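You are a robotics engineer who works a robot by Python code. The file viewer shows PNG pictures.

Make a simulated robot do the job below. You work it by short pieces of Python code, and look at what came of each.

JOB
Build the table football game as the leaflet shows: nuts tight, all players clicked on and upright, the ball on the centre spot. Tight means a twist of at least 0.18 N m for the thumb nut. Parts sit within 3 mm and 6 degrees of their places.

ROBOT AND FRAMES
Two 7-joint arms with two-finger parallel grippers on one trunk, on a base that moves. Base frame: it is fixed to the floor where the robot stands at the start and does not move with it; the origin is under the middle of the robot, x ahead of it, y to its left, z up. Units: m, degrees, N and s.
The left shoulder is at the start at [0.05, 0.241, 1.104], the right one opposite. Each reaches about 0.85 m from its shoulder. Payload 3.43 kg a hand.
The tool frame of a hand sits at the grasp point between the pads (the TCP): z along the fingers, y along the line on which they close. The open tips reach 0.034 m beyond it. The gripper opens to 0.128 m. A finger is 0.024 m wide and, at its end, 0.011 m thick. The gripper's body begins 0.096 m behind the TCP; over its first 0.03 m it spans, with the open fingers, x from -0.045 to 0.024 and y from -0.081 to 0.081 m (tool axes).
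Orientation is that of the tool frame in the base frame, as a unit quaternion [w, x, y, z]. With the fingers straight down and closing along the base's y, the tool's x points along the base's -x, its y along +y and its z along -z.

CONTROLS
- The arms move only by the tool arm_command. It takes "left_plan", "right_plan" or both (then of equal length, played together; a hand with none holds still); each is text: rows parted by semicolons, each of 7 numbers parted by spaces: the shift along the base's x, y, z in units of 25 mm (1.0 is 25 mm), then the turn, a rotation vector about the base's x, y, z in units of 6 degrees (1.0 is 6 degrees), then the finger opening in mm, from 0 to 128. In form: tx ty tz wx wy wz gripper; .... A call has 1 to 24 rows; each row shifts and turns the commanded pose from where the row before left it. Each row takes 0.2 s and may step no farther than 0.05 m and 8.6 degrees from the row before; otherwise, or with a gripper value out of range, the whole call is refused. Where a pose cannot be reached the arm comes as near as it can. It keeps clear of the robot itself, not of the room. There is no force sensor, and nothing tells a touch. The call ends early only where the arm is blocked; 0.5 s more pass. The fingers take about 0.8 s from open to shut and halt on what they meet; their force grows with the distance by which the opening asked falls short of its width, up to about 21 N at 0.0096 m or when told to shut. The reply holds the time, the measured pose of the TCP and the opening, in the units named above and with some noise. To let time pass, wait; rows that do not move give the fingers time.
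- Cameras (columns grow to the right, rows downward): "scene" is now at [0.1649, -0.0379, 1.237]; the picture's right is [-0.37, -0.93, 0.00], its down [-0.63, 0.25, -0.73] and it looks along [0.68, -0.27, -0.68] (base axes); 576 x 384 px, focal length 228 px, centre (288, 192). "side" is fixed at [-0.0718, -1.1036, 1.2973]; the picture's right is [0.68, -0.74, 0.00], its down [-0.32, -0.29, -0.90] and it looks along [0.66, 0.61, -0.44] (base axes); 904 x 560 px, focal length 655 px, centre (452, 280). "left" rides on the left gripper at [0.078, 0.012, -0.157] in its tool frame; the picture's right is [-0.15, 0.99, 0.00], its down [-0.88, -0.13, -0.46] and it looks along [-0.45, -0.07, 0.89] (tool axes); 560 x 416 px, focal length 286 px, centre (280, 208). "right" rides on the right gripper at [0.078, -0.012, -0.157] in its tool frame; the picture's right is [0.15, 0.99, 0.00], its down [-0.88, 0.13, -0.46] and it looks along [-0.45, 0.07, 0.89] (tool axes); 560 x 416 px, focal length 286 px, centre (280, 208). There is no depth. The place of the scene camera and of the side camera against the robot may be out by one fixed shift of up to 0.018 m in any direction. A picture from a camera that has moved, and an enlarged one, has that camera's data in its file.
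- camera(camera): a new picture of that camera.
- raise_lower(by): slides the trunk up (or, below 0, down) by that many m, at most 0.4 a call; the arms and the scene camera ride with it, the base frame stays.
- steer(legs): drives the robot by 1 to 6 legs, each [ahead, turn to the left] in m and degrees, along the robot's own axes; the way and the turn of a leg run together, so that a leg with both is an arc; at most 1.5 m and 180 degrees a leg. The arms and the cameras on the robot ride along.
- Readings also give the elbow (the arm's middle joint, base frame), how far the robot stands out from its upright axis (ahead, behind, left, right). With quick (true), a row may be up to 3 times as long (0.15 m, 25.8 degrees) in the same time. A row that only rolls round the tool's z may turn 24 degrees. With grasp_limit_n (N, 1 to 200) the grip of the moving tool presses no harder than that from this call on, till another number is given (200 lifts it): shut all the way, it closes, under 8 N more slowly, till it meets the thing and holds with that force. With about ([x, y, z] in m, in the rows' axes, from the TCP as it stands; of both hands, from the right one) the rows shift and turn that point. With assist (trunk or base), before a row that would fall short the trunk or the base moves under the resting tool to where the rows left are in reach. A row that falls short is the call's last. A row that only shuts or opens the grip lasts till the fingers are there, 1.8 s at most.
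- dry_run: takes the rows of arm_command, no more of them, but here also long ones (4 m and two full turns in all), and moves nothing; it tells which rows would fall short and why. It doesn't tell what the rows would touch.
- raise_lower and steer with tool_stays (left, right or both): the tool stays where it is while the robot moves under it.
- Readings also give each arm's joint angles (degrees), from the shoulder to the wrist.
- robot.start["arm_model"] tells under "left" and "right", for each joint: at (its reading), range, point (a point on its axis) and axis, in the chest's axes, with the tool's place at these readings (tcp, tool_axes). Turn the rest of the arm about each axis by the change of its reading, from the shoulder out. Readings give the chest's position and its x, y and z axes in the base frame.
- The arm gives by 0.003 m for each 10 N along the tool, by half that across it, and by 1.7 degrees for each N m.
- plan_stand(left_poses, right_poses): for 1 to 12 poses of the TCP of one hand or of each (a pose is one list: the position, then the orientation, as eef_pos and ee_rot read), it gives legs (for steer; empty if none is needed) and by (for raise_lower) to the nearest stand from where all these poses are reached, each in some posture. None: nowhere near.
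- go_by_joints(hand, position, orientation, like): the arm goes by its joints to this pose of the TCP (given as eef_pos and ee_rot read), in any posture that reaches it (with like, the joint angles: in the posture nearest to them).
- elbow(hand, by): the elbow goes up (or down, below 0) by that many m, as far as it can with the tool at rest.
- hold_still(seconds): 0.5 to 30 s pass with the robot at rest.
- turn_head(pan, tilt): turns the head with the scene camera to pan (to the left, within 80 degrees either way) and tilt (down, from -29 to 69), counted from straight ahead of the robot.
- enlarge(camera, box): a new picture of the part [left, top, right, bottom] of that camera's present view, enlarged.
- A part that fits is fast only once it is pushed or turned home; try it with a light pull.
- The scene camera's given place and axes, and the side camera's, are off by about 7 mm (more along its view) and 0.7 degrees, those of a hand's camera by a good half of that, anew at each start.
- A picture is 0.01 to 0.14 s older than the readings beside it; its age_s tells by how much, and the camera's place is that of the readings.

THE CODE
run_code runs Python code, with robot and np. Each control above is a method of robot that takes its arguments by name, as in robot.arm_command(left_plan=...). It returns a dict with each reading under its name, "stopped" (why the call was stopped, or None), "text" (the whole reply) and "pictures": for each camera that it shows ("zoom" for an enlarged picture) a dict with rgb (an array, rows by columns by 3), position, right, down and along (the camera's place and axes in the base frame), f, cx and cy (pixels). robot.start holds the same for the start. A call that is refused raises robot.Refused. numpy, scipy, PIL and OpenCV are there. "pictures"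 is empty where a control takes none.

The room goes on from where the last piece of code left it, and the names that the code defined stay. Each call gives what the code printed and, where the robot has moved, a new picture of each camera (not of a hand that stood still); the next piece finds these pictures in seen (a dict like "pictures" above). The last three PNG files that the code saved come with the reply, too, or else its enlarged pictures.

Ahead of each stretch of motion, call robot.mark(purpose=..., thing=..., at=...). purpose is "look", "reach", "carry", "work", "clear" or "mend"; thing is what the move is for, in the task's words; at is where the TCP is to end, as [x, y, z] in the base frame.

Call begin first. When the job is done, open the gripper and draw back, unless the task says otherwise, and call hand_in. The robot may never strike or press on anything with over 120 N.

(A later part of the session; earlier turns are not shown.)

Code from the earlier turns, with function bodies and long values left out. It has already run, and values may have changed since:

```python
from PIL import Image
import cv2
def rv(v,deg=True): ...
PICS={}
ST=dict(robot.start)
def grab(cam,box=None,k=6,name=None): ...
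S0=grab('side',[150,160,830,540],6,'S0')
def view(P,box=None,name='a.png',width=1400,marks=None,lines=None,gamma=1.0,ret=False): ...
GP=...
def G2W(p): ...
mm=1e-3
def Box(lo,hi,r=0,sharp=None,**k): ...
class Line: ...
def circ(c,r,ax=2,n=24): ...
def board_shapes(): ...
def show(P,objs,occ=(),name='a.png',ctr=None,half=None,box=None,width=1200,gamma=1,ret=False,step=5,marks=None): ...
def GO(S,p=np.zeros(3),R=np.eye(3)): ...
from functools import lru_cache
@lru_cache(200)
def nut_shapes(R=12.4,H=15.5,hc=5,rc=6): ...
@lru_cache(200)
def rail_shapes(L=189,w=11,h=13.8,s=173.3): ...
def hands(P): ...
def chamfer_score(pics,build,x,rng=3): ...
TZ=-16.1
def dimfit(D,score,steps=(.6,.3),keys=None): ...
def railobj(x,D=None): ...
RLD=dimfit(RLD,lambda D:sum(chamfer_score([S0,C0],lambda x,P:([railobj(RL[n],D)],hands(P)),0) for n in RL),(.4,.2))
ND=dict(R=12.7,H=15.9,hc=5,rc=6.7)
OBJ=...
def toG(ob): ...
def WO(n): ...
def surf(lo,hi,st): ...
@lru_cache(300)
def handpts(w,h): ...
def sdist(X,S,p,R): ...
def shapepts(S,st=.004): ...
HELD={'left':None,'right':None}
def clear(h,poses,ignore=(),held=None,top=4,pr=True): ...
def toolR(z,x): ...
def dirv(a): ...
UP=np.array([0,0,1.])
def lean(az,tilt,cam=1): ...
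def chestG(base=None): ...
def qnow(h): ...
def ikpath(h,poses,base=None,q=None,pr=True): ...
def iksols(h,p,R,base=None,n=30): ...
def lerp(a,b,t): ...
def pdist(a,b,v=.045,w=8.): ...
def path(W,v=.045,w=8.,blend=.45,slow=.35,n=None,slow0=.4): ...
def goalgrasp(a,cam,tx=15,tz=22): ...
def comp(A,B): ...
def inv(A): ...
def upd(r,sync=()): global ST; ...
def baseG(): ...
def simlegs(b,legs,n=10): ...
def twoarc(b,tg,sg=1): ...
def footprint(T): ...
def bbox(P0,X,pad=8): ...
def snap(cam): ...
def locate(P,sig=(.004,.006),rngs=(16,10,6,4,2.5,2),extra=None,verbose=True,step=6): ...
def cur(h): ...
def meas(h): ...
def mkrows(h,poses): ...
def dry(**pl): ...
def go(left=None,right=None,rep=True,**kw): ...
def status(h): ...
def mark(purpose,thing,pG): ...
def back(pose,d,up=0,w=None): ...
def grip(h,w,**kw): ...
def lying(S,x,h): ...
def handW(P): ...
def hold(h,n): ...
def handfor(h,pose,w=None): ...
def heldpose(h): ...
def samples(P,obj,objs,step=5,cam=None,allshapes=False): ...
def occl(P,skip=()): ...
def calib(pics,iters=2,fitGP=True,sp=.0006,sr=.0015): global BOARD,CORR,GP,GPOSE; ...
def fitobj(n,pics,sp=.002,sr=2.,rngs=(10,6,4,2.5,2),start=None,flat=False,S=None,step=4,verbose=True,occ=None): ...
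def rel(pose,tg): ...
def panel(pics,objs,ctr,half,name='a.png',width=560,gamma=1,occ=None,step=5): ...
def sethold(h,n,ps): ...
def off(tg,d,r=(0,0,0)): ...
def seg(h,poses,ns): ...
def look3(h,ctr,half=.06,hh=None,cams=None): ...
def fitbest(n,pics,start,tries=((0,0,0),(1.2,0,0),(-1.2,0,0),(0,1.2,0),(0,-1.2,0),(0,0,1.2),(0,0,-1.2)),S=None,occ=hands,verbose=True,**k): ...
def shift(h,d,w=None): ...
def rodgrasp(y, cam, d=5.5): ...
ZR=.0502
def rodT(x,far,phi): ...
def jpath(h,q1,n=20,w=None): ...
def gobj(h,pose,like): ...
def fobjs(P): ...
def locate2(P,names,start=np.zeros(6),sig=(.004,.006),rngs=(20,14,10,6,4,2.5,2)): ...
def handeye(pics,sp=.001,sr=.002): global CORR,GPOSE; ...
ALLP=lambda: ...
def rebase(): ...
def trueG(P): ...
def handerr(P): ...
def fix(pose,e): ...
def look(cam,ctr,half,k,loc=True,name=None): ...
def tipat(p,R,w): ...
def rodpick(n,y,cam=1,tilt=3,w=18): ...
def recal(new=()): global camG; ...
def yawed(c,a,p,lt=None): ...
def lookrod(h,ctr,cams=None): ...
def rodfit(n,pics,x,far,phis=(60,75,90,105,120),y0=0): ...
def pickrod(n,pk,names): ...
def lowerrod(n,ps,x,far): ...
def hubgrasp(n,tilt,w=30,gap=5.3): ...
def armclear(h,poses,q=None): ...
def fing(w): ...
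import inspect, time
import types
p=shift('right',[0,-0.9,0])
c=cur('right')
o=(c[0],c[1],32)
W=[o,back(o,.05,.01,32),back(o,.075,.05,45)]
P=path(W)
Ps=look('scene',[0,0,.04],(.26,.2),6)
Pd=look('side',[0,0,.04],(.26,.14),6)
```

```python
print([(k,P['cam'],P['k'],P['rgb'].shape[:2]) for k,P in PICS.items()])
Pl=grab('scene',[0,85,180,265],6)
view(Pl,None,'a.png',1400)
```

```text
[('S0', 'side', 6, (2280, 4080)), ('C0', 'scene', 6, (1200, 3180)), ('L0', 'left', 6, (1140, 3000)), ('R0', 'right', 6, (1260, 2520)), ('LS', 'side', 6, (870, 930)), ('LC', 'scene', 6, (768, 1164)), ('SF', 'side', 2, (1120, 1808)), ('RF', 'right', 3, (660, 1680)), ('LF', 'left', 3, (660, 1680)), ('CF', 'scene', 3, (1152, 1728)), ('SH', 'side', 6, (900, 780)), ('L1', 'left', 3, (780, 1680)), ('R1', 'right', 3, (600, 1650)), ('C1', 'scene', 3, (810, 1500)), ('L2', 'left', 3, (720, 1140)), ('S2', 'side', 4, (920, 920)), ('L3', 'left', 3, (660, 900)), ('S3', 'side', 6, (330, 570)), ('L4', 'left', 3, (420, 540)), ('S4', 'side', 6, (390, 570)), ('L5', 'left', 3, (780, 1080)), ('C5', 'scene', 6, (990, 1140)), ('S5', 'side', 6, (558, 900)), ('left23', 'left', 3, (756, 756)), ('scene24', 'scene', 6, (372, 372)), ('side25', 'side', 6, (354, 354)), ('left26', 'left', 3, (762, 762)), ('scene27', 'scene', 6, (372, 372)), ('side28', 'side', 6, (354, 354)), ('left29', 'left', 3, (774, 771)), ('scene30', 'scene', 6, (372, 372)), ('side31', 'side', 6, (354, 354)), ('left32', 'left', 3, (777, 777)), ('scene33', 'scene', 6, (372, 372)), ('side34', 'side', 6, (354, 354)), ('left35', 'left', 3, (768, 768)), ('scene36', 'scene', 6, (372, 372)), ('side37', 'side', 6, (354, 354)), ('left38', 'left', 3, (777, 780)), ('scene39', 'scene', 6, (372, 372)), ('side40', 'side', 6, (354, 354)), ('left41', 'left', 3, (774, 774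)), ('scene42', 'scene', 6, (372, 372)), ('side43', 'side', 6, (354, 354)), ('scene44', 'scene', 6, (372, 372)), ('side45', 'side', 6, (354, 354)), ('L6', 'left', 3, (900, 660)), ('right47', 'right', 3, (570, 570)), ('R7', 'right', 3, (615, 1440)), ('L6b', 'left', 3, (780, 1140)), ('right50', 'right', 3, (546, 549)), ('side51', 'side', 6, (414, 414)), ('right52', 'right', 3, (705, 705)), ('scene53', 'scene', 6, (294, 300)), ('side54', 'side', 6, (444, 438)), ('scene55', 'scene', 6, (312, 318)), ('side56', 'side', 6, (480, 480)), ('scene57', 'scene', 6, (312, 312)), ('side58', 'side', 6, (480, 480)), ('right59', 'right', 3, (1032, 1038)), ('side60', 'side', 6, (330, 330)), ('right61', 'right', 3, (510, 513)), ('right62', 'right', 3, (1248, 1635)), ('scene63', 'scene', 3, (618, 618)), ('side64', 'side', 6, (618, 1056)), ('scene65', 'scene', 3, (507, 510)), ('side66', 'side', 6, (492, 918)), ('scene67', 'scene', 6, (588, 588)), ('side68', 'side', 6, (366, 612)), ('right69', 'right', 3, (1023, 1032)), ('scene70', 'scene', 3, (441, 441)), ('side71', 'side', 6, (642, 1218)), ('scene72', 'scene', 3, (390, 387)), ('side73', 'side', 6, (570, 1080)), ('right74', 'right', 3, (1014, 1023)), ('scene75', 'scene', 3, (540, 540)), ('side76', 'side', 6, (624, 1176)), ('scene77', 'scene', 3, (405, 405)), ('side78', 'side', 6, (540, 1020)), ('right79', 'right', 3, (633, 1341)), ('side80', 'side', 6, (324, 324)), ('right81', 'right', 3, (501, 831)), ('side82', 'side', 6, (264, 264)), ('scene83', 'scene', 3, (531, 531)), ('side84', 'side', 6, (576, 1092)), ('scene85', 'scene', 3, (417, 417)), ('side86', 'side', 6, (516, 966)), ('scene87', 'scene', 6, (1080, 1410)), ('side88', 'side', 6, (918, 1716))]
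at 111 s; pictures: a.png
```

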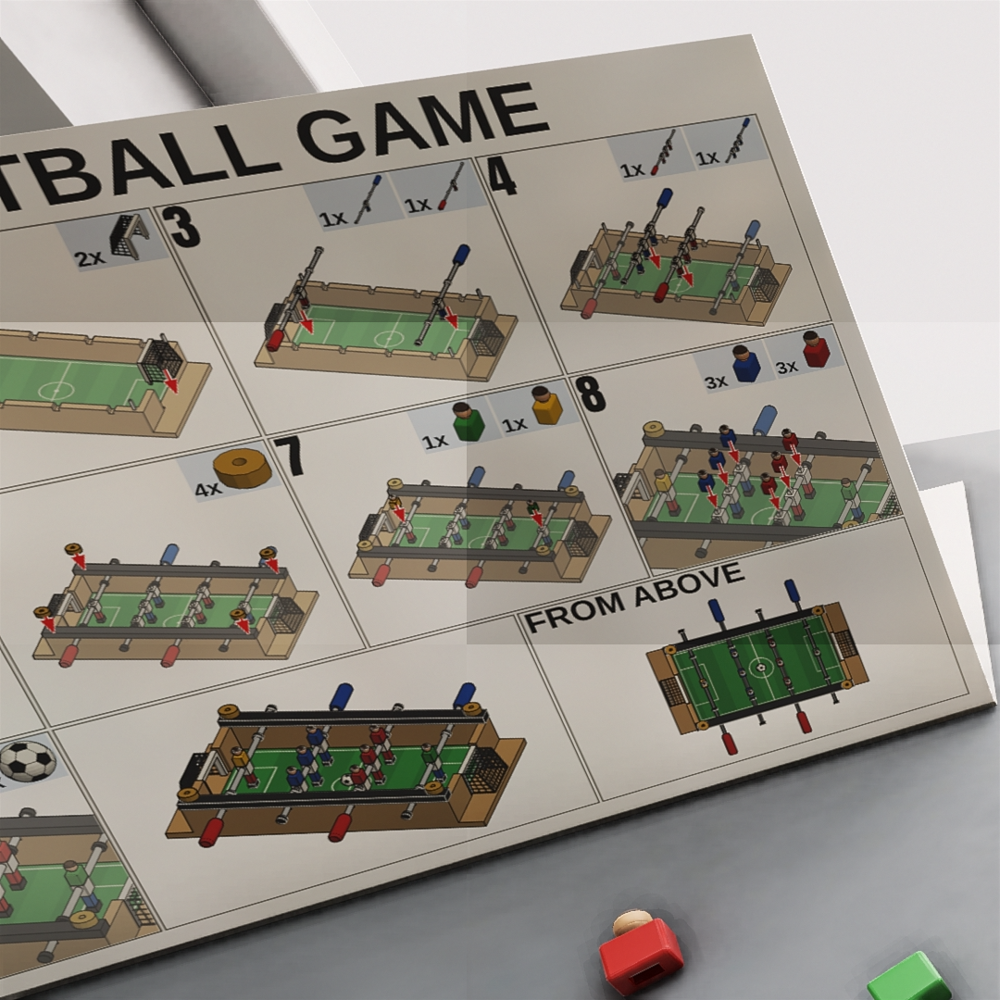

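```python
Ps1=look('scene',[.25,0,.0],(.3,.24),6);Pd1=look('side',[.36,.12,-.01],(.36,.14),6)
for n in('rail1','rail2'):
    ps=fitobj(n,[Ps1,Pd1],flat=True,verbose=False);print(n,rel(ps,OBJ[n][1:]))
show(Pd1,[WO('rail1'),WO('rail2')],[WO('board')],name='a.png',width=1500)
print(GP)
print({k:v for k,v in ST.items() if k not in('pictures','text')})
```

```text
locate scene shift mm [-1.0955  0.2486  0.2435] rot deg [-0.0121 -0.0049  0.0018] score 1267
rail1 (array([0.0537, 0.0182, 0.0137]), array([-0.0088, -0.0024,  0.0578]))
rail2 (array([-0.0665,  0.2088, -0.0919]), array([-0.0031,  0.0041,  0.002 ]))
{'PX': 0.17300000022814754, 'PY': 0.09200000056973237, 'QX': 0.11919999998337363, 'QY': 0.050299999903610754, 'HX': 0.185999999981337, 'HY': 0.03499999999737898, 'SX': 0.173999999917388, 'SY': 0.10699999828539533, 'SZ': 0.08079999998783224, 'BL': 0.22800000014040486, 'BW': 0.11500000173979646, 'BZ': -0.012000000480175665, 'WL': 0.18999999944260187, 'WH': 0.054999999804082836, 'WI': 0.1780000000207467, 'GW': 0.041899999876507964, 'CR': 0.02700000005281761}
{'stopped': None, 't': 111.1, 'left_eef_pos': [0.5938, 0.2376, 0.9663], 'left_ee_rot': [0.151, 0.697, -0.684, 0.153], 'left_grip_width': 0.0607, 'left_joint angles': [111.7, 90.2, -96.4, 114.9, -62.6, 90.2, -55.5], 'left_elbow': [0.3346, 0.4722, 1.106], 'right_eef_pos': [0.6612, -0.3331, 0.9759], 'right_ee_rot': [-0.268, 0.701, 0.584, 0.311], 'right_grip_width': 0.0453, 'right_joint angles': [98.9, 68.1, -96.0, 97.4, -43.6, 67.0, -64.2], 'right_elbow': [0.3475, -0.6119, 1.1205], "right joints allow a turn about the tool's z of": [250.0, -110.0], 'trunk travel left (down, up)': [-0.275, 0.126], 'robot x, y, heading': [0.2185, -0.0766, -5.4], 'stands out': [0.529, 0.28, 0.61, 0.583], 'chest position': [0.2148, -0.0753, 1.1019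], 'chest axes': [[0.9959, -0.0906, -0.0001], [0.0906, 0.9959, -0.0001], [0.0001, 0.0, 1.0]], 'head pan, tilt': [-21.8, 42.8]}
at 111 s; pictures: a.png
```

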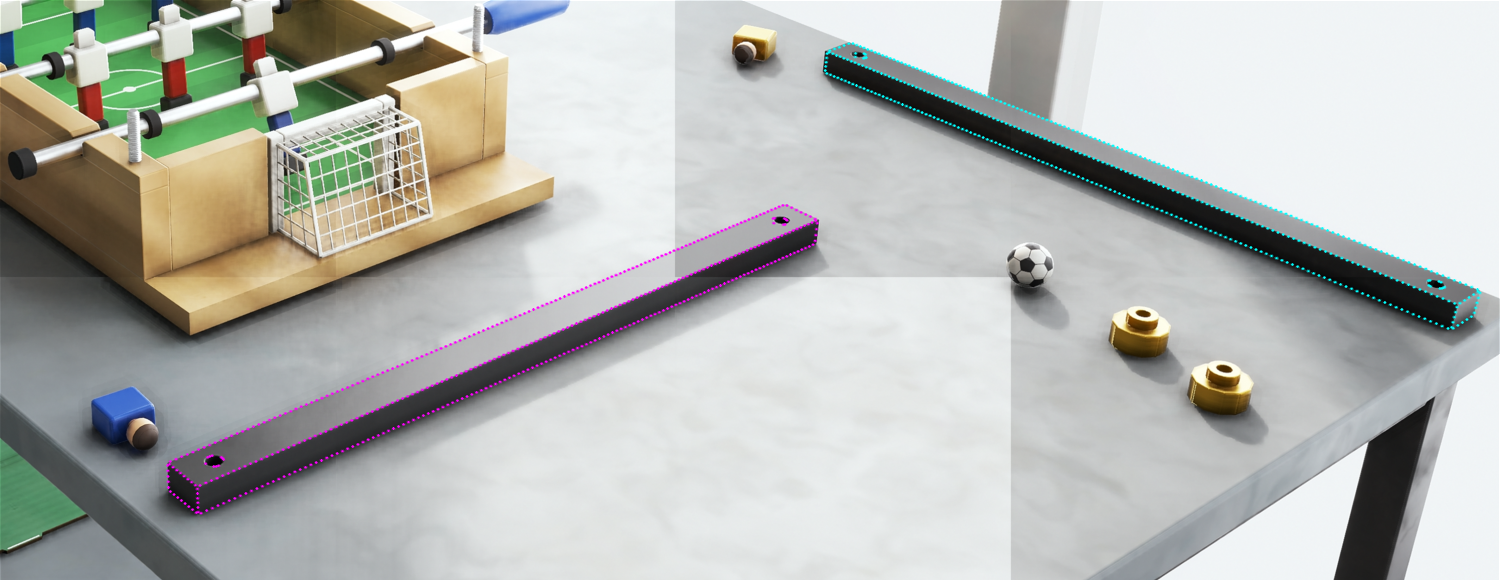

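```python
ims=[]
for n,s in(('rail1',-1),('rail1',1),('rail2',-1),('rail2',1)):
    S,p,R=OBJ[n];c=G2W(p+R@np.array([s*.174,0,.008]))
    ims.append(np.vstack([cv2.resize(show(Pd1,o,[],ctr=c,half=.024,width=380,ret=True,gamma=.55),(380,380)) for o in([WO('ball')],[WO(n)])]))
Image.fromarray(np.hstack(ims)).save('a.png')
```

```text
at 111 s; pictures: a.png
```

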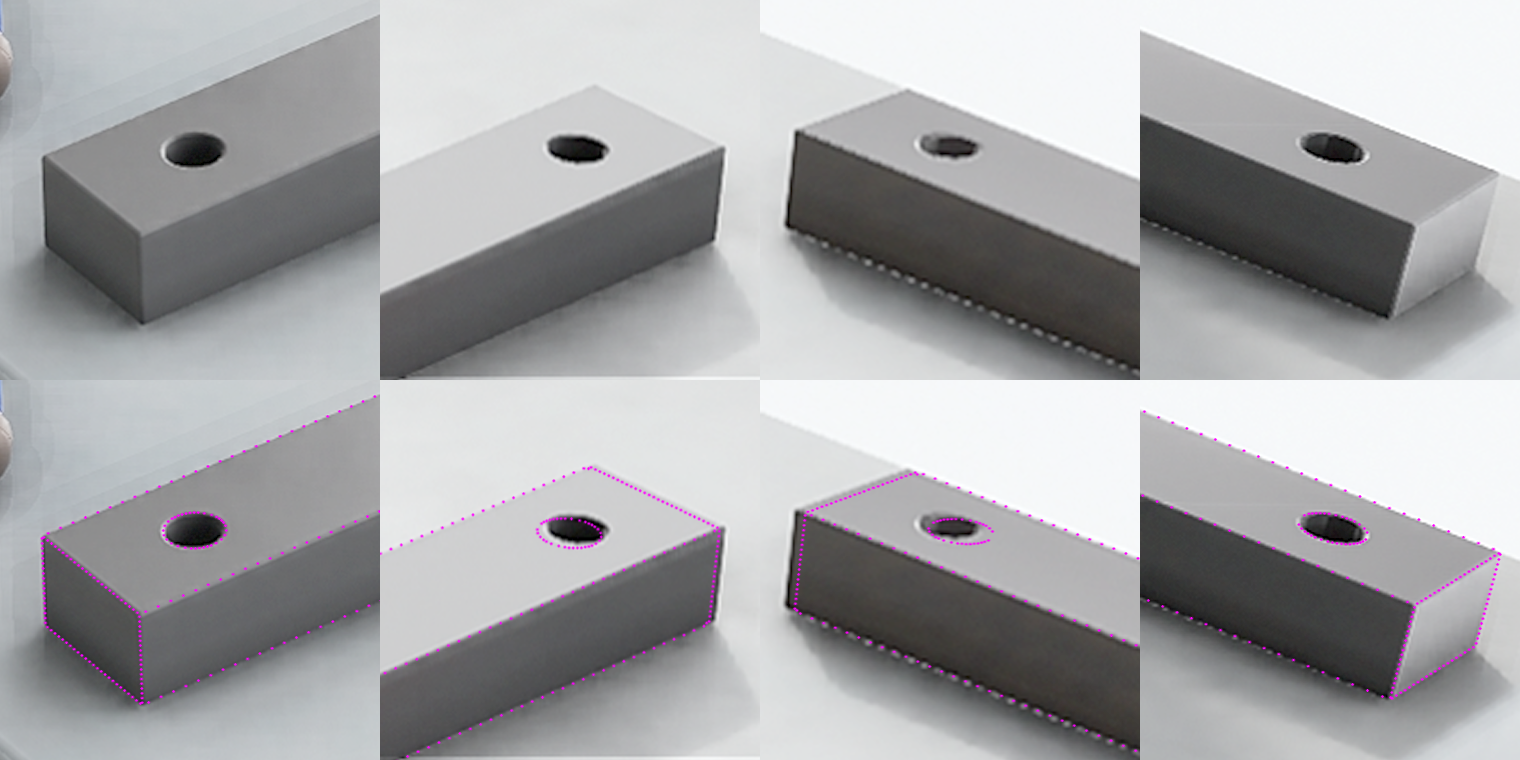

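```python
@lru_cache(200)
def rail_shapes(L=190,w=11,h=13.8,s=174,r=3.7):
    return [Box([-L,-w,0],[L,w,h])]+[Line(circ([t*s,0,z],r)) for t in(1,-1) for z in(0,h)]
RLD=dict(L=190,w=10.9,h=13.8,s=174,r=3.7)
for it in range(2):
    for n in('rail1','rail2'):
        OBJ[n][0]=rail_shapes(**RLD);OBJ[n][1:]=fitobj(n,[Ps1,Pd1,S0],flat=True,verbose=False,rngs=(4,3,2)) if 0 else fitobj(n,[Ps1,Pd1],flat=True,verbose=False,rngs=(4,3,2))
    sc=lambda D:chamfer_score([Ps1,Pd1],lambda x,P:([GO(rail_shapes(**D),*OBJ[n][1:]) for n in('rail1','rail2')],[WO('board')]),0)
    r=dimfit(RLD,sc,steps=(.3,.15),keys=('L','w','h','r'));print(r,RLD)
print(OBJ['rail1'][1]*1e3,OBJ['rail2'][1]*1e3)
R90=toolR(-UP,dirv(90));pk=tipat(OBJ['rail1'][1]*[1,1,0]+[0,0,TZ+.0025],R90,42)
c=cur('right');W=[c,(pk[0]+[-.03,0,.12],lerp((pk[0],R90,42),c,.15)[1],42),back(pk,.035)]
P=path(W);clear('right',P);Q,E=ikpath('right',P);dry(right=P);print(len(P))
for az in(180,0):
    pl=tipat([0,.107,.055+.0025],toolR(-UP,dirv(az)),0);P2=path([pk,back(pk,.12),back(pl,.06),pl]);ikpath('right',P2,q=Q[-1])
```

```text
{'L': 189.85, 'w': 10.75, 'h': 13.65, 's': 174, 'r': 3.7} {'L': 190, 'w': 10.9, 'h': 13.8, 's': 174, 'r': 3.7}
{'L': 190, 'w': 10.75, 'h': 13.65, 's': 174, 'r': 3.7} {'L': 190, 'w': 10.9, 'h': 13.8, 's': 174, 'r': 3.7}
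[330.9548   0.8945 -15.9451] [390.1027 372.3858 -16.9426]
 clear right ['fing-table -13@5', 'body-table -13@5', 'fing-board -6@3', 'body-board -6@6']
 ik right maxerr 15996.3@361 end [ 167.  144. -144.    5. -105.   40. -169.] min j4 5 j7 -169..169 j6 -112..112
Traceback (most recent call last):
  File "code88", line 13, in <module>
    P=path(W);clear('right',P);Q,E=ikpath('right',P);dry(right=P);print(len(P))
                                                     ~~~^^^^^^^^^
  File "code32", line 15, in dry
    t=robot.dry_run(**kw)['text'];print(' dry:',t);return t.startswith('every row')
      ~~~~~~~~~~~~~^^^^^^
Refused: row 7 goes too far
at 111 s; pictures: scene, side
```

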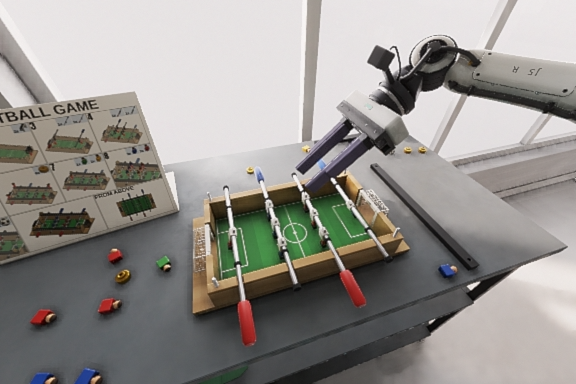

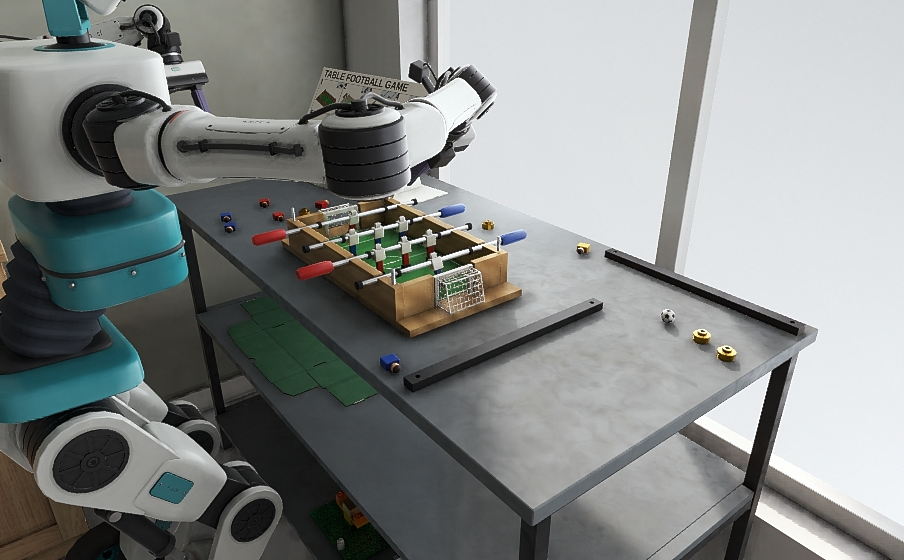

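```python
print(TZ,ZR);TZm=-.0161
RLD=dict(L=190,w=10.8,h=13.7,s=174,r=3.7)
for n in('rail1','rail2'): OBJ[n][0]=rail_shapes(**RLD)
pk=tipat(OBJ['rail1'][1]*[1,1,0]+[0,0,TZm+.0028],R90,42)
c=cur('right');W=[c,(pk[0]+[-.03,0,.13],lerp((pk[0],R90,42),c,.15)[1],42),back(pk,.035)]
P=path(W);clear('right',P);Q,E=ikpath('right',P);dry(right=P);print(len(P))
for az in(180,0):
    pl=tipat([0,.107,.055+.0028],toolR(-UP,dirv(az)),0);P2=path([pk,back(pk,.12),back(pl,.06),pl]);ikpath('right',P2,q=Q[-1])
```

```text
-16.1 0.0502
 clear right ['fing-rail1 24@14', 'fing-table 38@14']
 ik right maxerr 0.0@11 end [ 85.  76. -86.  86. -91.  89.  15.] min j4 86 j7 -59..15 j6 68..94
 dry: every row is in reach
15
 ik right maxerr 0.0@3 end [ 94.  27. -93.  67. -86.  90. -45.] min j4 66 j7 -45..15 j6 88..102
 ik right maxerr 0.0@15 end [ 95.  27. -95.  67. -85.  89. 135.] min j4 66 j7 15..135 j6 88..102
at 111 s; pictures: scene, side
```

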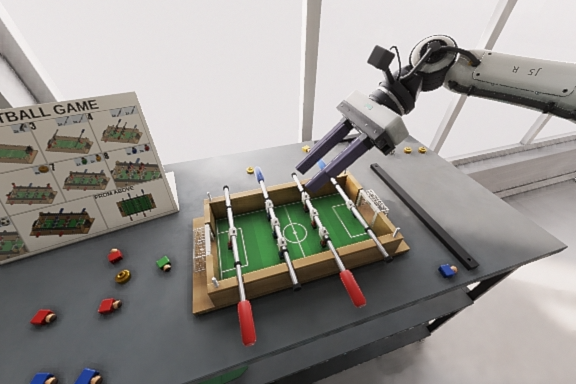

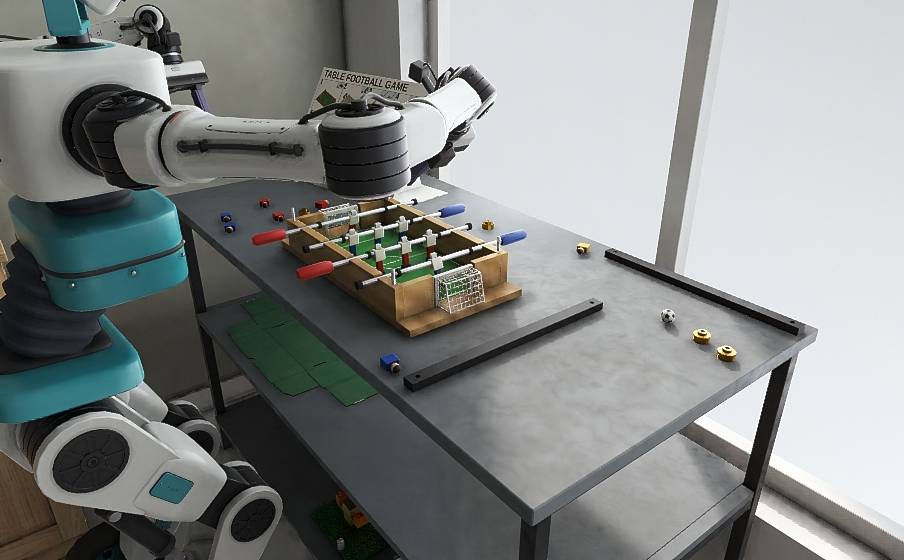

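```python
W=[c,(pk[0]+[-.03,0,.13],lerp((pk[0],R90,42),c,.15)[1],42),back(pk,.035),(pk[0]+[0,0,.001],R90,32)]
P=path(W);clear('right',P);mark('reach','rail',pk[0]);go(right=P+[P[-1]])
Pd=look('side',pk[0]-[0,0,.03],.04,6);Ps=look('scene',pk[0]-[0,0,.03],.04,6,loc=False);Ps['d']=Ps1['d']
panel([Pd,Ps],[GO(fing(meas('right') and ST['right_grip_width']*1e3),*cur('right')[:2]),WO('rail1')],pk[0]-[0,0,.025],.035,occ=lambda P:[],width=700,gamma=.7)
```

```text
clear right ['fing-table 4@14', 'fing-rail1 5@14']
 right t=114.5 G [331.1   2.4  21.4] err [ 0.1  1.5 -0.3] [ 0.01 -0.11 -0.27] grip 32.4 q [98.7, 74.5, -110.9, 84.9, -86.6, 77.8, 14.9] z 1.108
at 114 s; pictures: scene, right, side, a.png
```

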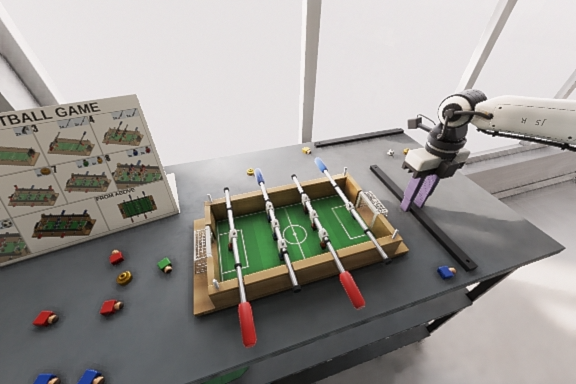

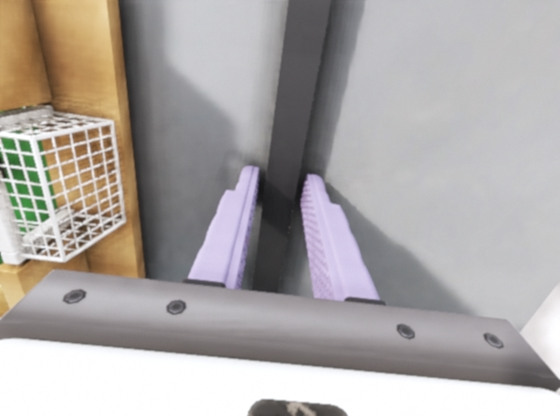

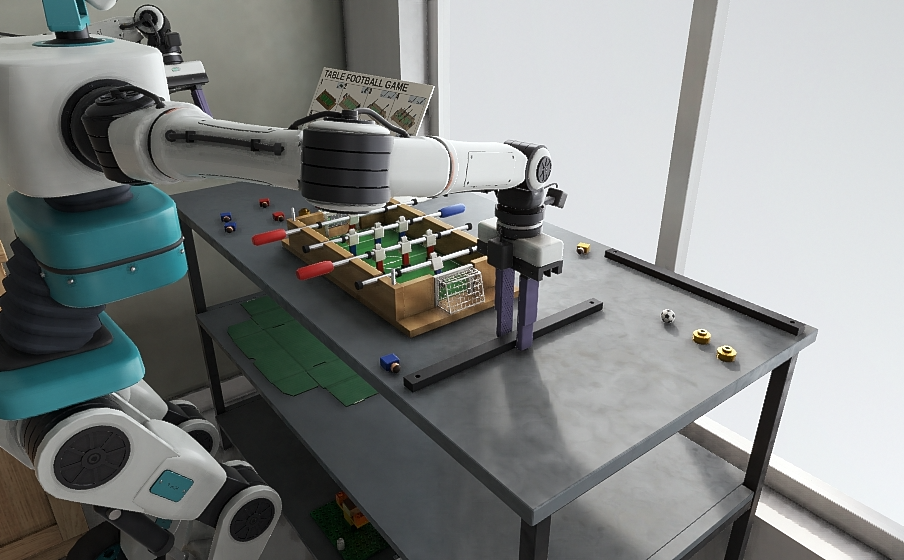

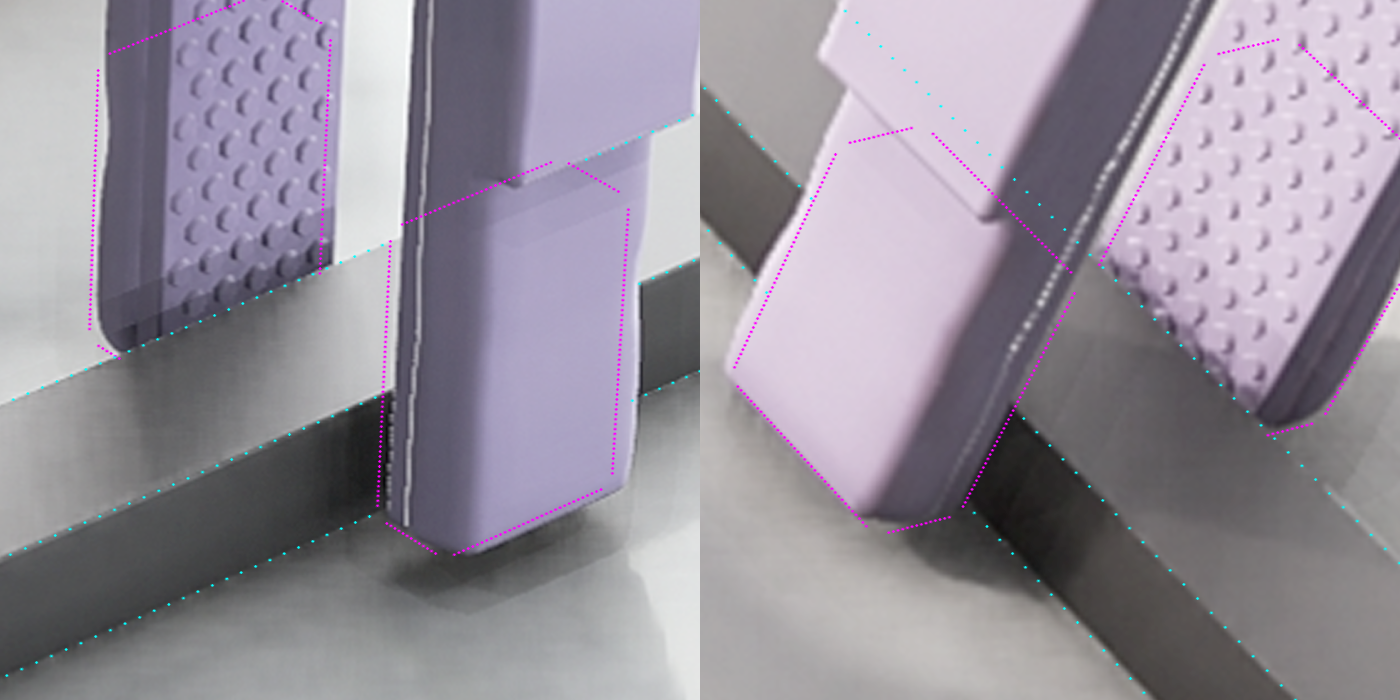

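```python
p=shift('right',[0,-1.2,-1.0],24);go(right=[p],rep=False,grasp_limit_n=10);grip('right',0,grasp_limit_n=10);grip('right',0,grasp_limit_n=200)
hold('right','rail1')
tgF=(np.array([0,.107,.055]),rv([0,0,180]))
c=cur('right');hv=handfor('right',off(tgF,[0,0,33]))
W=[c,(c[0]+[0,0,.075],c[1],0),(c[0]+[-.06,.02,.135],rv([0,0,18])@c[1],0),back(hv,.04),hv]
P=path(W,v=.04,w=7);clear('right',P,ignore=('table',));ikpath('right',P);print(len(P))
```

```text
right t=116.0 G [331.6  -0.2  21.4] err [0.6 0.1 0.7] [ 0.01 -0.11 -0.27] grip 21.7 q [98.7, 74.9, -110.9, 85.5, -86.8, 77.9, 15.0] z 1.108
 right t=116.3 G [331.6  -0.2  21.4] err [0.6 0.1 0.7] [ 0.01 -0.11 -0.27] grip 21.3 q [98.7, 74.9, -110.9, 85.5, -86.8, 77.9, 15.0] z 1.108
 clear right ['held-board 11@16', 'held-blueC 29@0', 'held-b3 31@16', 'held-bk 31@16']
 ik right maxerr 0.0@4 end [ 98.  27. -95.  67. -83.  91. -45.] min j4 66 j7 -45..15 j6 82..99
17
at 116 s; pictures: scene, right, side
```

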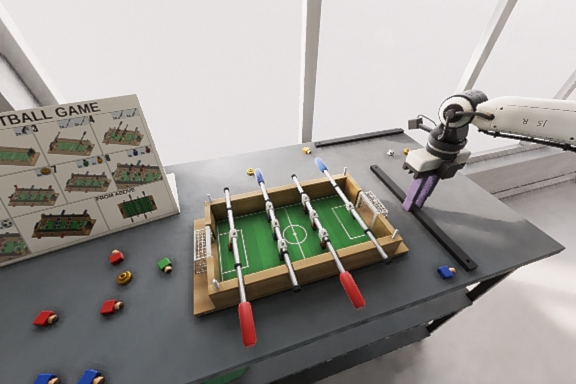

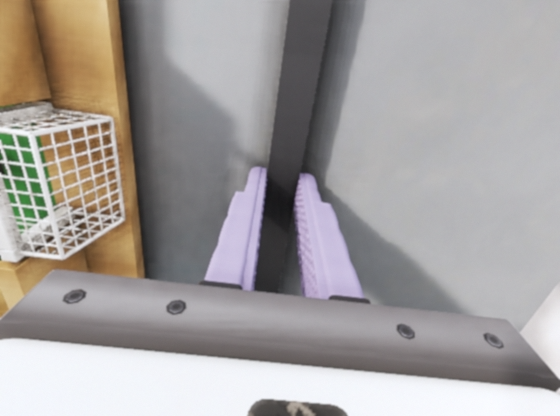

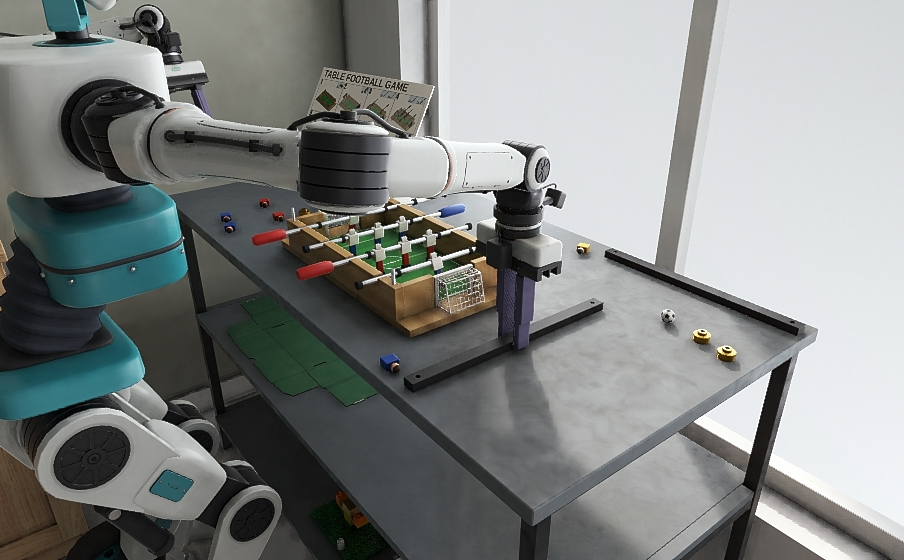

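```python
mark('carry','rail',hv[0]);go(right=P+[P[-1]]*2)
def lookrail(y):
    return [look('scene',[0,y,.08],(.24,.13),6),look('side',[0,y,.08],(.2,.11),6)]
def railends(ps,tg):
    d=[(ps[0]+ps[1]@[s*.174,0,0])-(tg[0]+tg[1]@[s*.174,0,0]) for s in(1,-1)];X=[(tg[1]@[s,0,0])[0] for s in(1,-1)]
    print(' ends',{('R' if x>0 else 'L'):(v*1e3).round(2).tolist() for x,v in zip(X,d)},'rel',[v.round(2) for v in rel(ps,tg)])
def railshow(pics,n,y,z=.085,half=.028):
    rows=[np.hstack([cv2.resize(show(P,[WO(n),WO('board')],hands(P),ctr=G2W([x,y,z]),half=half,width=480,ret=True,gamma=.6),(480,480)) for x in(-.174,.174)]) for P in pics]
    Image.fromarray(np.vstack(rows)).save('a.png')
pics=lookrail(.107);ps=fitbest('rail1',pics,heldpose('right'),sr=1);print(rel(ps,heldpose('right')));railends(ps,tgF);OBJ['rail1'][1:]=ps;railshow(pics,'rail1',.107)
```

```text
right t=120.2 G [  2.5 107.7 124. ] err [ 1.3  0.7 -0.7] [0.41 0.12 0.03] grip 21.2 q [99.5, 27.1, -98.0, 67.5, -81.0, 89.5, -45.1] z 1.111
locate scene shift mm [-1.1784  0.2549  0.2592] rot deg [-0.0036 -0.0077 -0.0114] score 964
 scores [1147, 1147, 1147, 1147, 1146, 1146, 1145] spread [0. 0. 0. 0. 0. 0. 0.]
(array([ 2.2922, -0.0835, -1.2736]), array([-0.1967,  0.1225, -0.0172]))
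 ends {'L': [2.29, -0.03, 32.1], 'R': [2.29, -0.14, 31.35]} rel [array([ 2.29, -0.08, 31.73]), array([-0.2 ,  0.12, -0.02])]
at 120 s; pictures: scene, right, side, a.png
```

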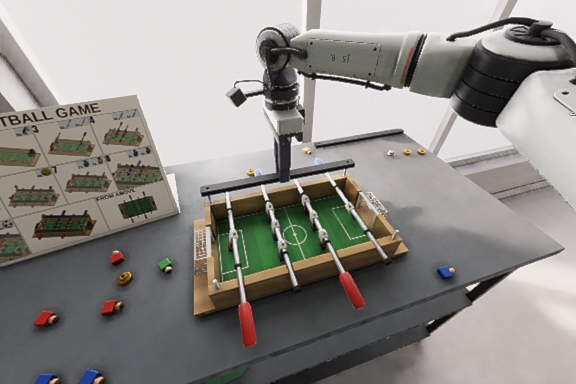

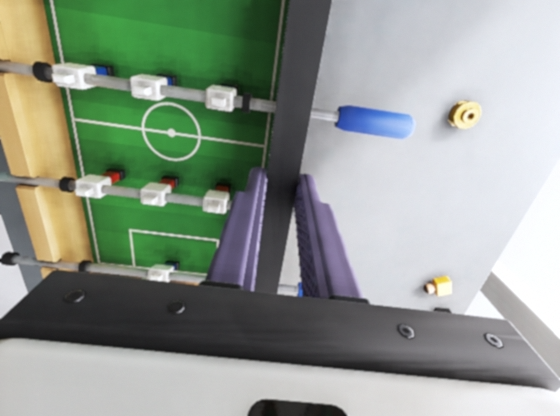

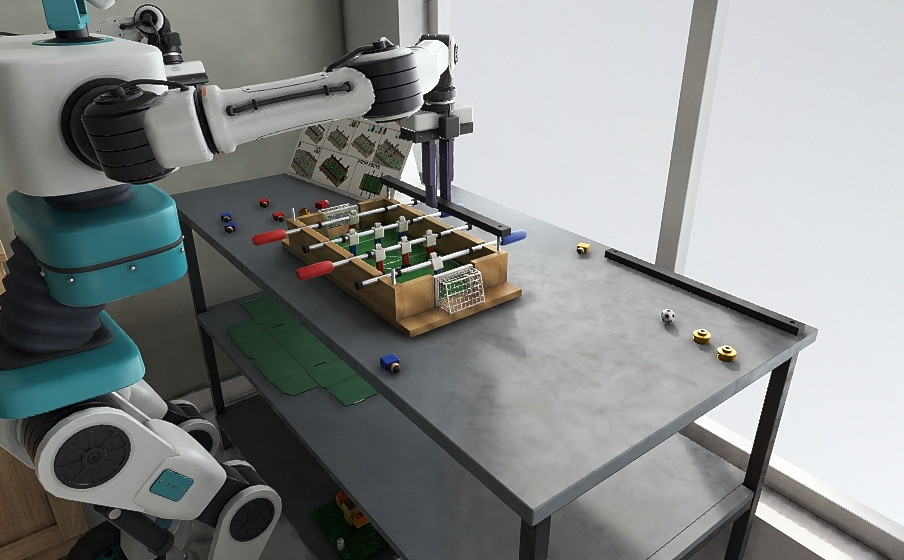

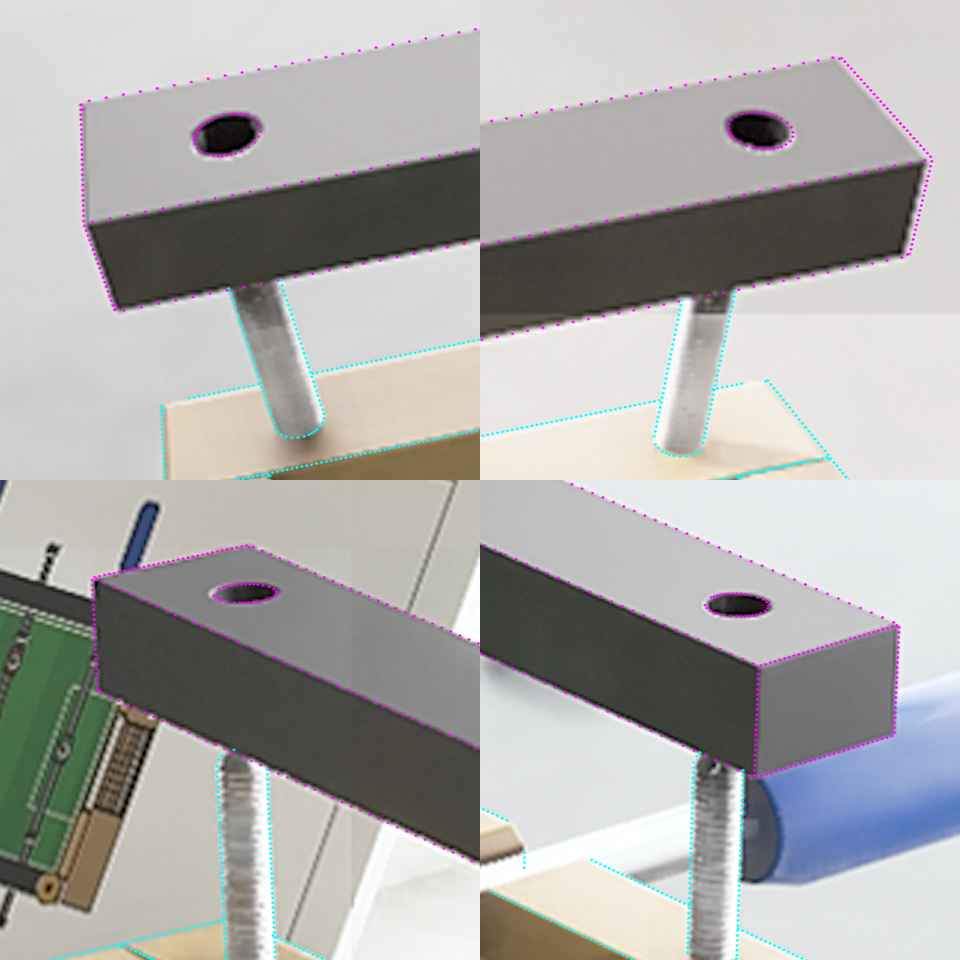

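```python
sethold('right','rail1',ps)
def hpos(h,tg,d,keepR=True,w=None):
    """hand pose that brings held origin to tg+d; keepR keeps present orientation"""
    hp=heldpose(h);return handfor(h,(tg[0]+np.array(d)*mm,hp[1] if keepR else tg[1]),w)
p=hpos('right',tgF,[0,0,28.3]);go(right=seg('right',[p,p],[2,2]))
pics=lookrail(.107);ps=fitobj('rail1',pics,start=heldpose('right'),sr=1,occ=hands,verbose=False,rngs=(6,4,3,2));railends(ps,tgF)
```

```text
right t=121.2 G [ -0.8 106.2 122.2] err [ 0.3 -0.9  0.9] [ 0.32  0.19 -0.13] grip 21.2 q [99.3, 26.8, -98.0, 67.6, -81.1, 89.3, -44.7] z 1.110
locate scene shift mm [-1.0799  0.4068  0.1678] rot deg [-0.0129 -0.0059 -0.0057] score 952
 ends {'L': [-0.88, -0.71, 30.38], 'R': [-0.88, -1.08, 29.71]} rel [array([-0.88, -0.89, 30.05]), array([-0.25,  0.11, -0.06])]
at 121 s; pictures: scene, right, side, 675_zoom.png, 676_zoom.png, 677_zoom.png
```

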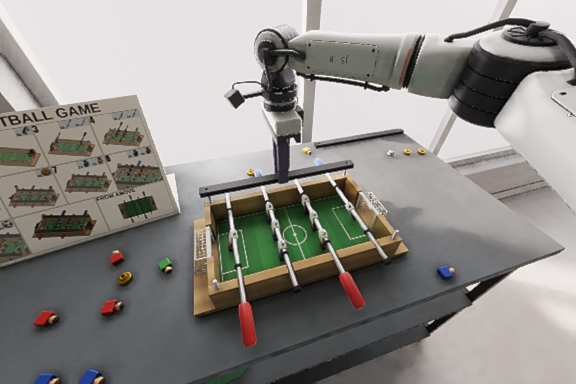

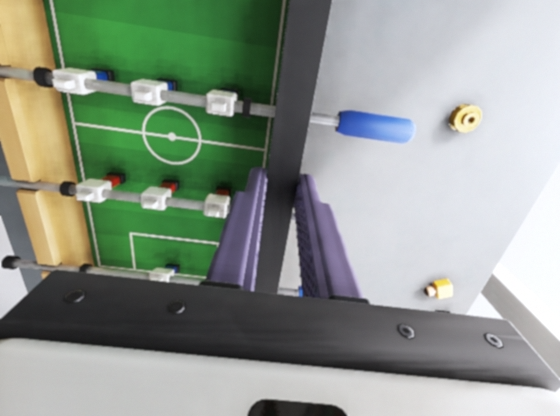

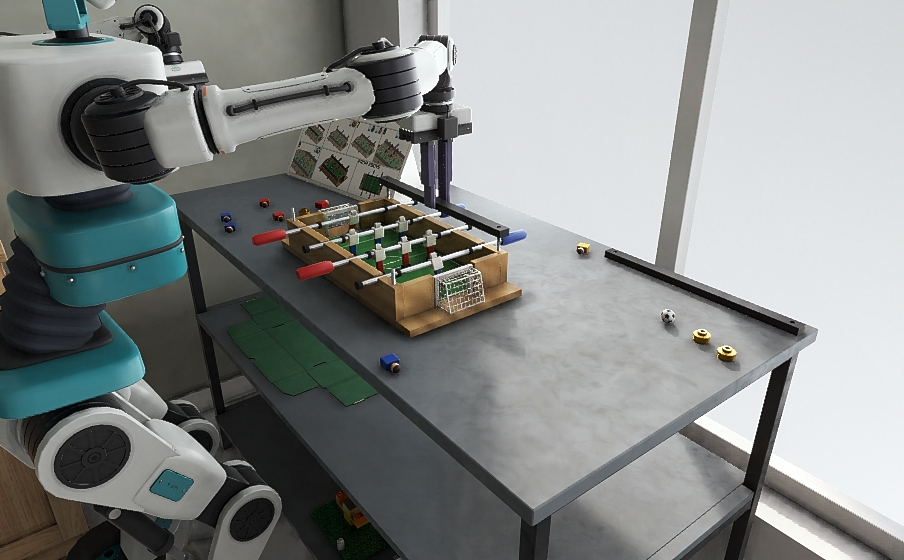

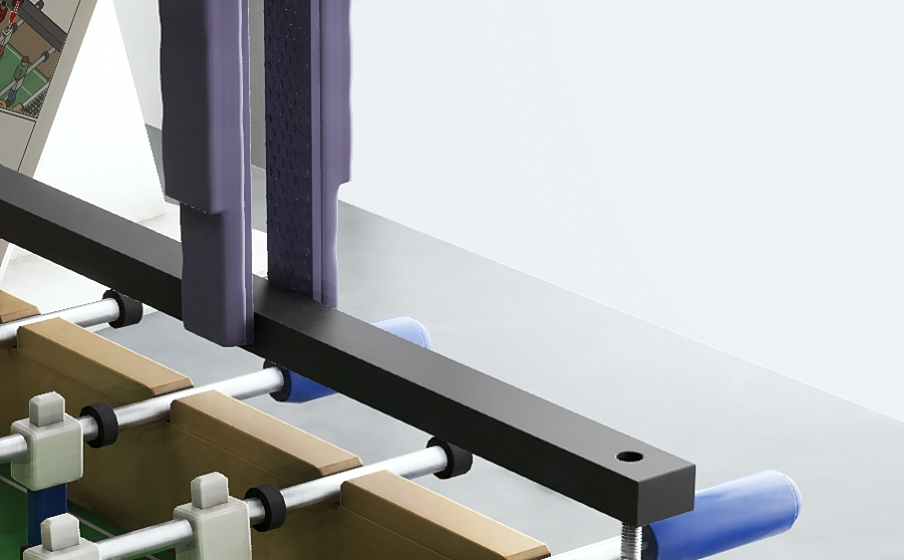

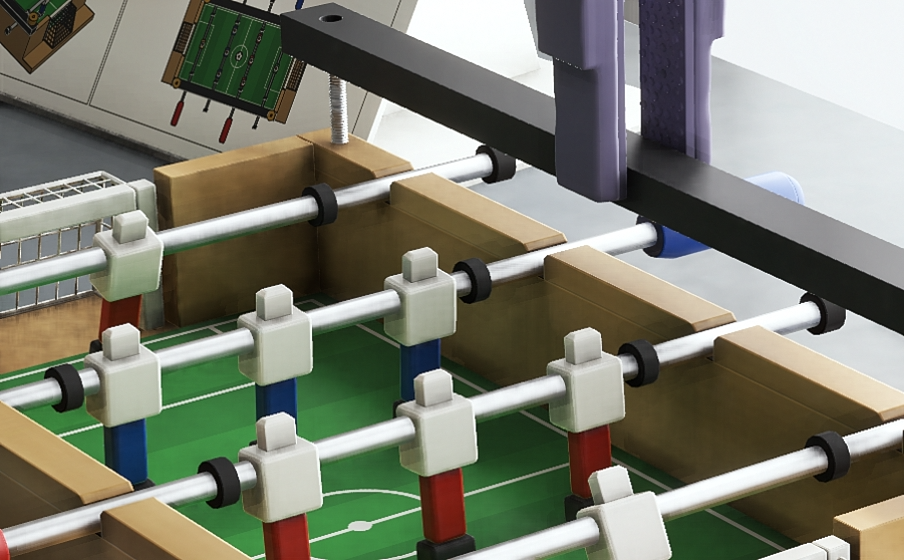

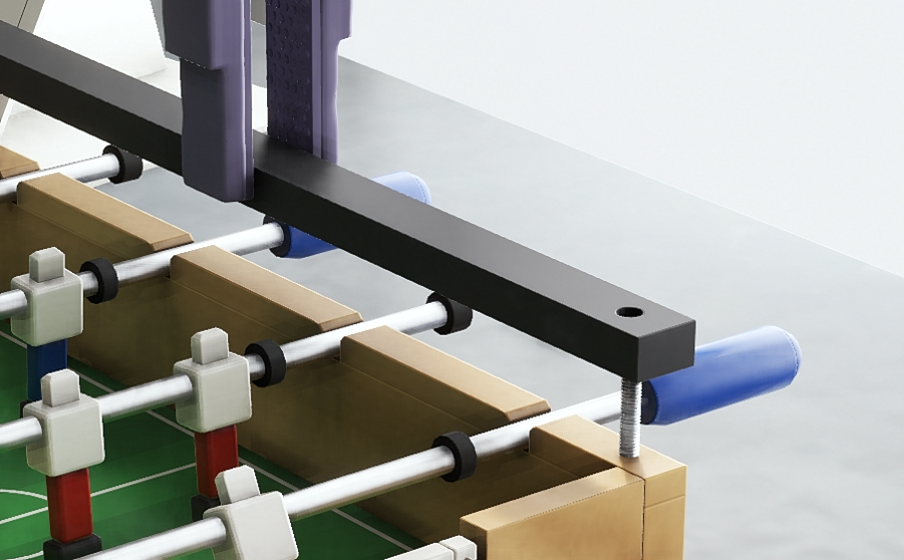

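```python
p=shift('right',[.7,.7,-2.6]);go(right=seg('right',[p,p],[1,2]))
pics=lookrail(.107);ps=fitobj('rail1',pics,start=off(ps,[.7,.7,-2.6]),sr=1,occ=hands,verbose=False,rngs=(6,4,3,2));railends(ps,tgF);OBJ['rail1'][1:]=ps;railshow(pics,'rail1',.107)
```

```text
right t=121.9 G [  0.9 107.  117.5] err [ 1.3 -0.8 -1.2] [ 0.41  0.12 -0.13] grip 21.2 q [98.9, 26.9, -98.1, 67.5, -81.2, 89.0, -44.9] z 1.110
locate scene shift mm [-1.0773  0.3242  0.0079] rot deg [-0.0105 -0.005  -0.0051] score 917
 ends {'L': [0.49, 0.05, 26.4], 'R': [0.49, -0.37, 25.76]} rel [array([ 0.49, -0.16, 26.08]), array([-0.29,  0.11, -0.07])]
at 122 s; pictures: scene, right, side, a.png
```

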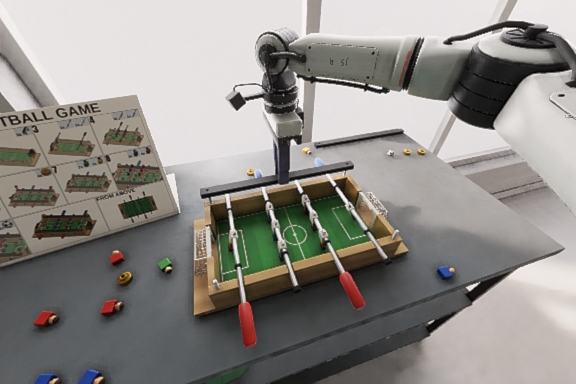

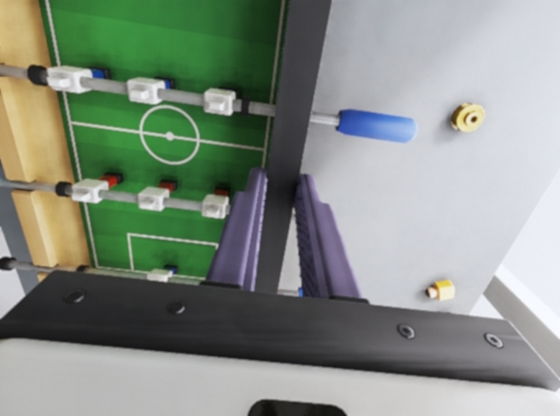

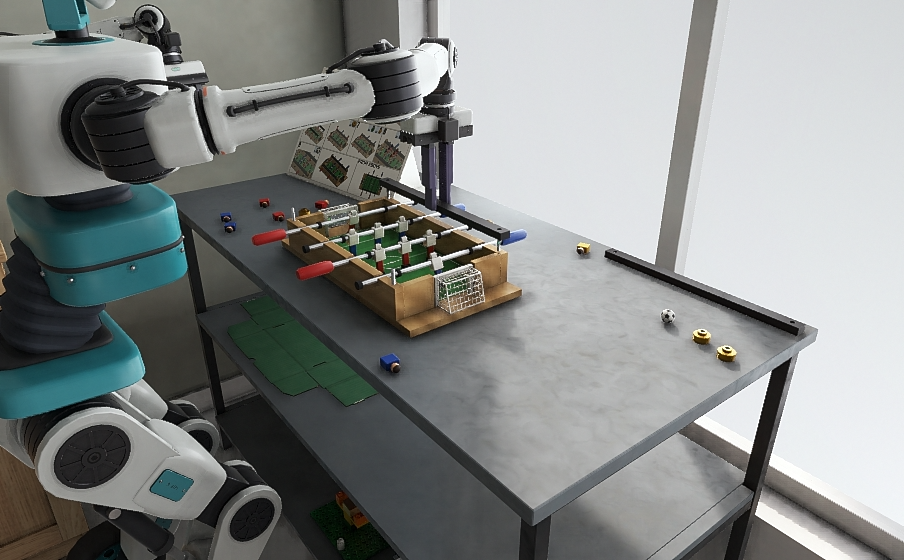

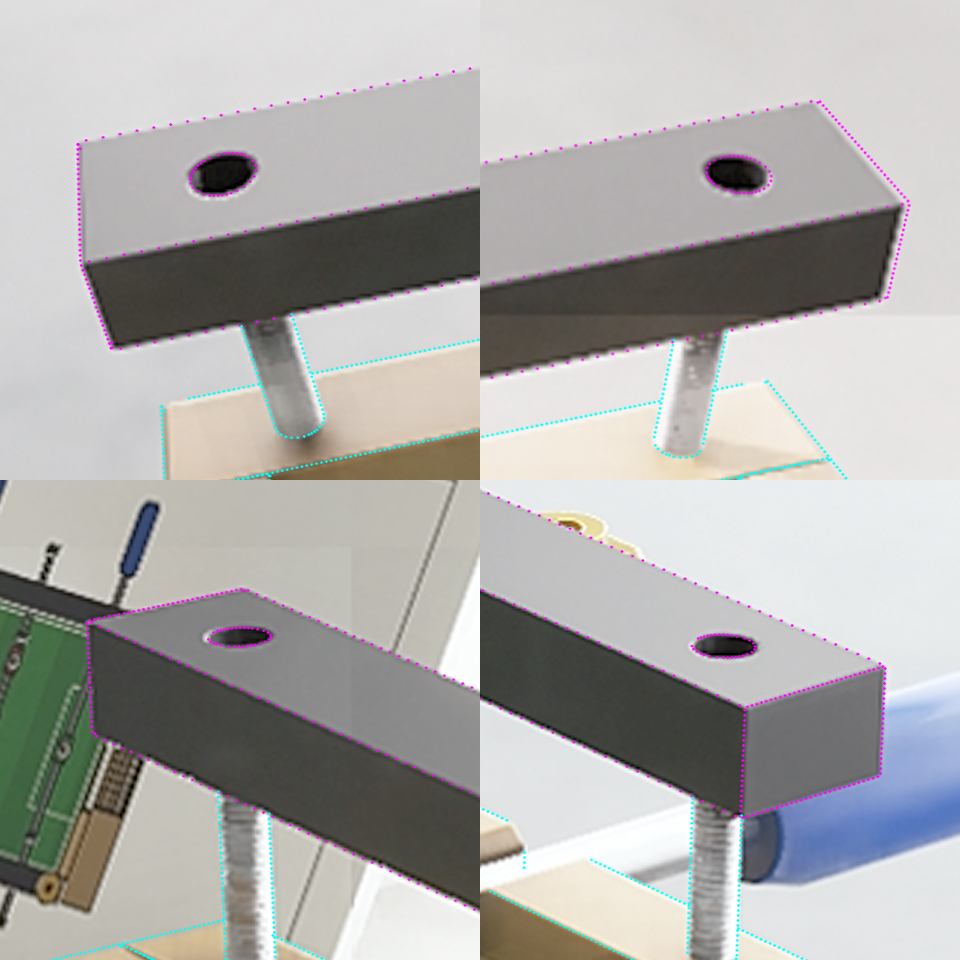

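```python
p=shift('right',[-.2,.1,-8]);go(right=seg('right',[p],[3]))
pics=lookrail(.107);ps=fitbest('rail1',pics,off(ps,[-.3,.1,-8]),sr=1,tries=((0,0,0),(0,0,3),(0,0,6)));railends(ps,tgF);OBJ['rail1'][1:]=ps;railshow(pics,'rail1',.107,.075)
```

```text
right t=122.9 G [  0.9 107.5 111.2] err [ 1.5 -0.4  0.5] [ 0.32  0.19 -0.13] grip 21.2 q [98.2, 26.9, -98.3, 67.4, -81.6, 88.3, -45.0] z 1.110
locate scene shift mm [-1.1487  0.3807  0.1343] rot deg [-0.0103 -0.0079 -0.0022] score 865
 scores [1126, 1124, 93] spread [0.  0.  4.3]
 ends {'L': [0.64, 0.79, 19.31], 'R': [0.64, 0.4, 18.46]} rel [array([ 0.64,  0.6 , 18.89]), array([-0.26,  0.14, -0.06])]
at 123 s; pictures: scene, right, side, a.png
```

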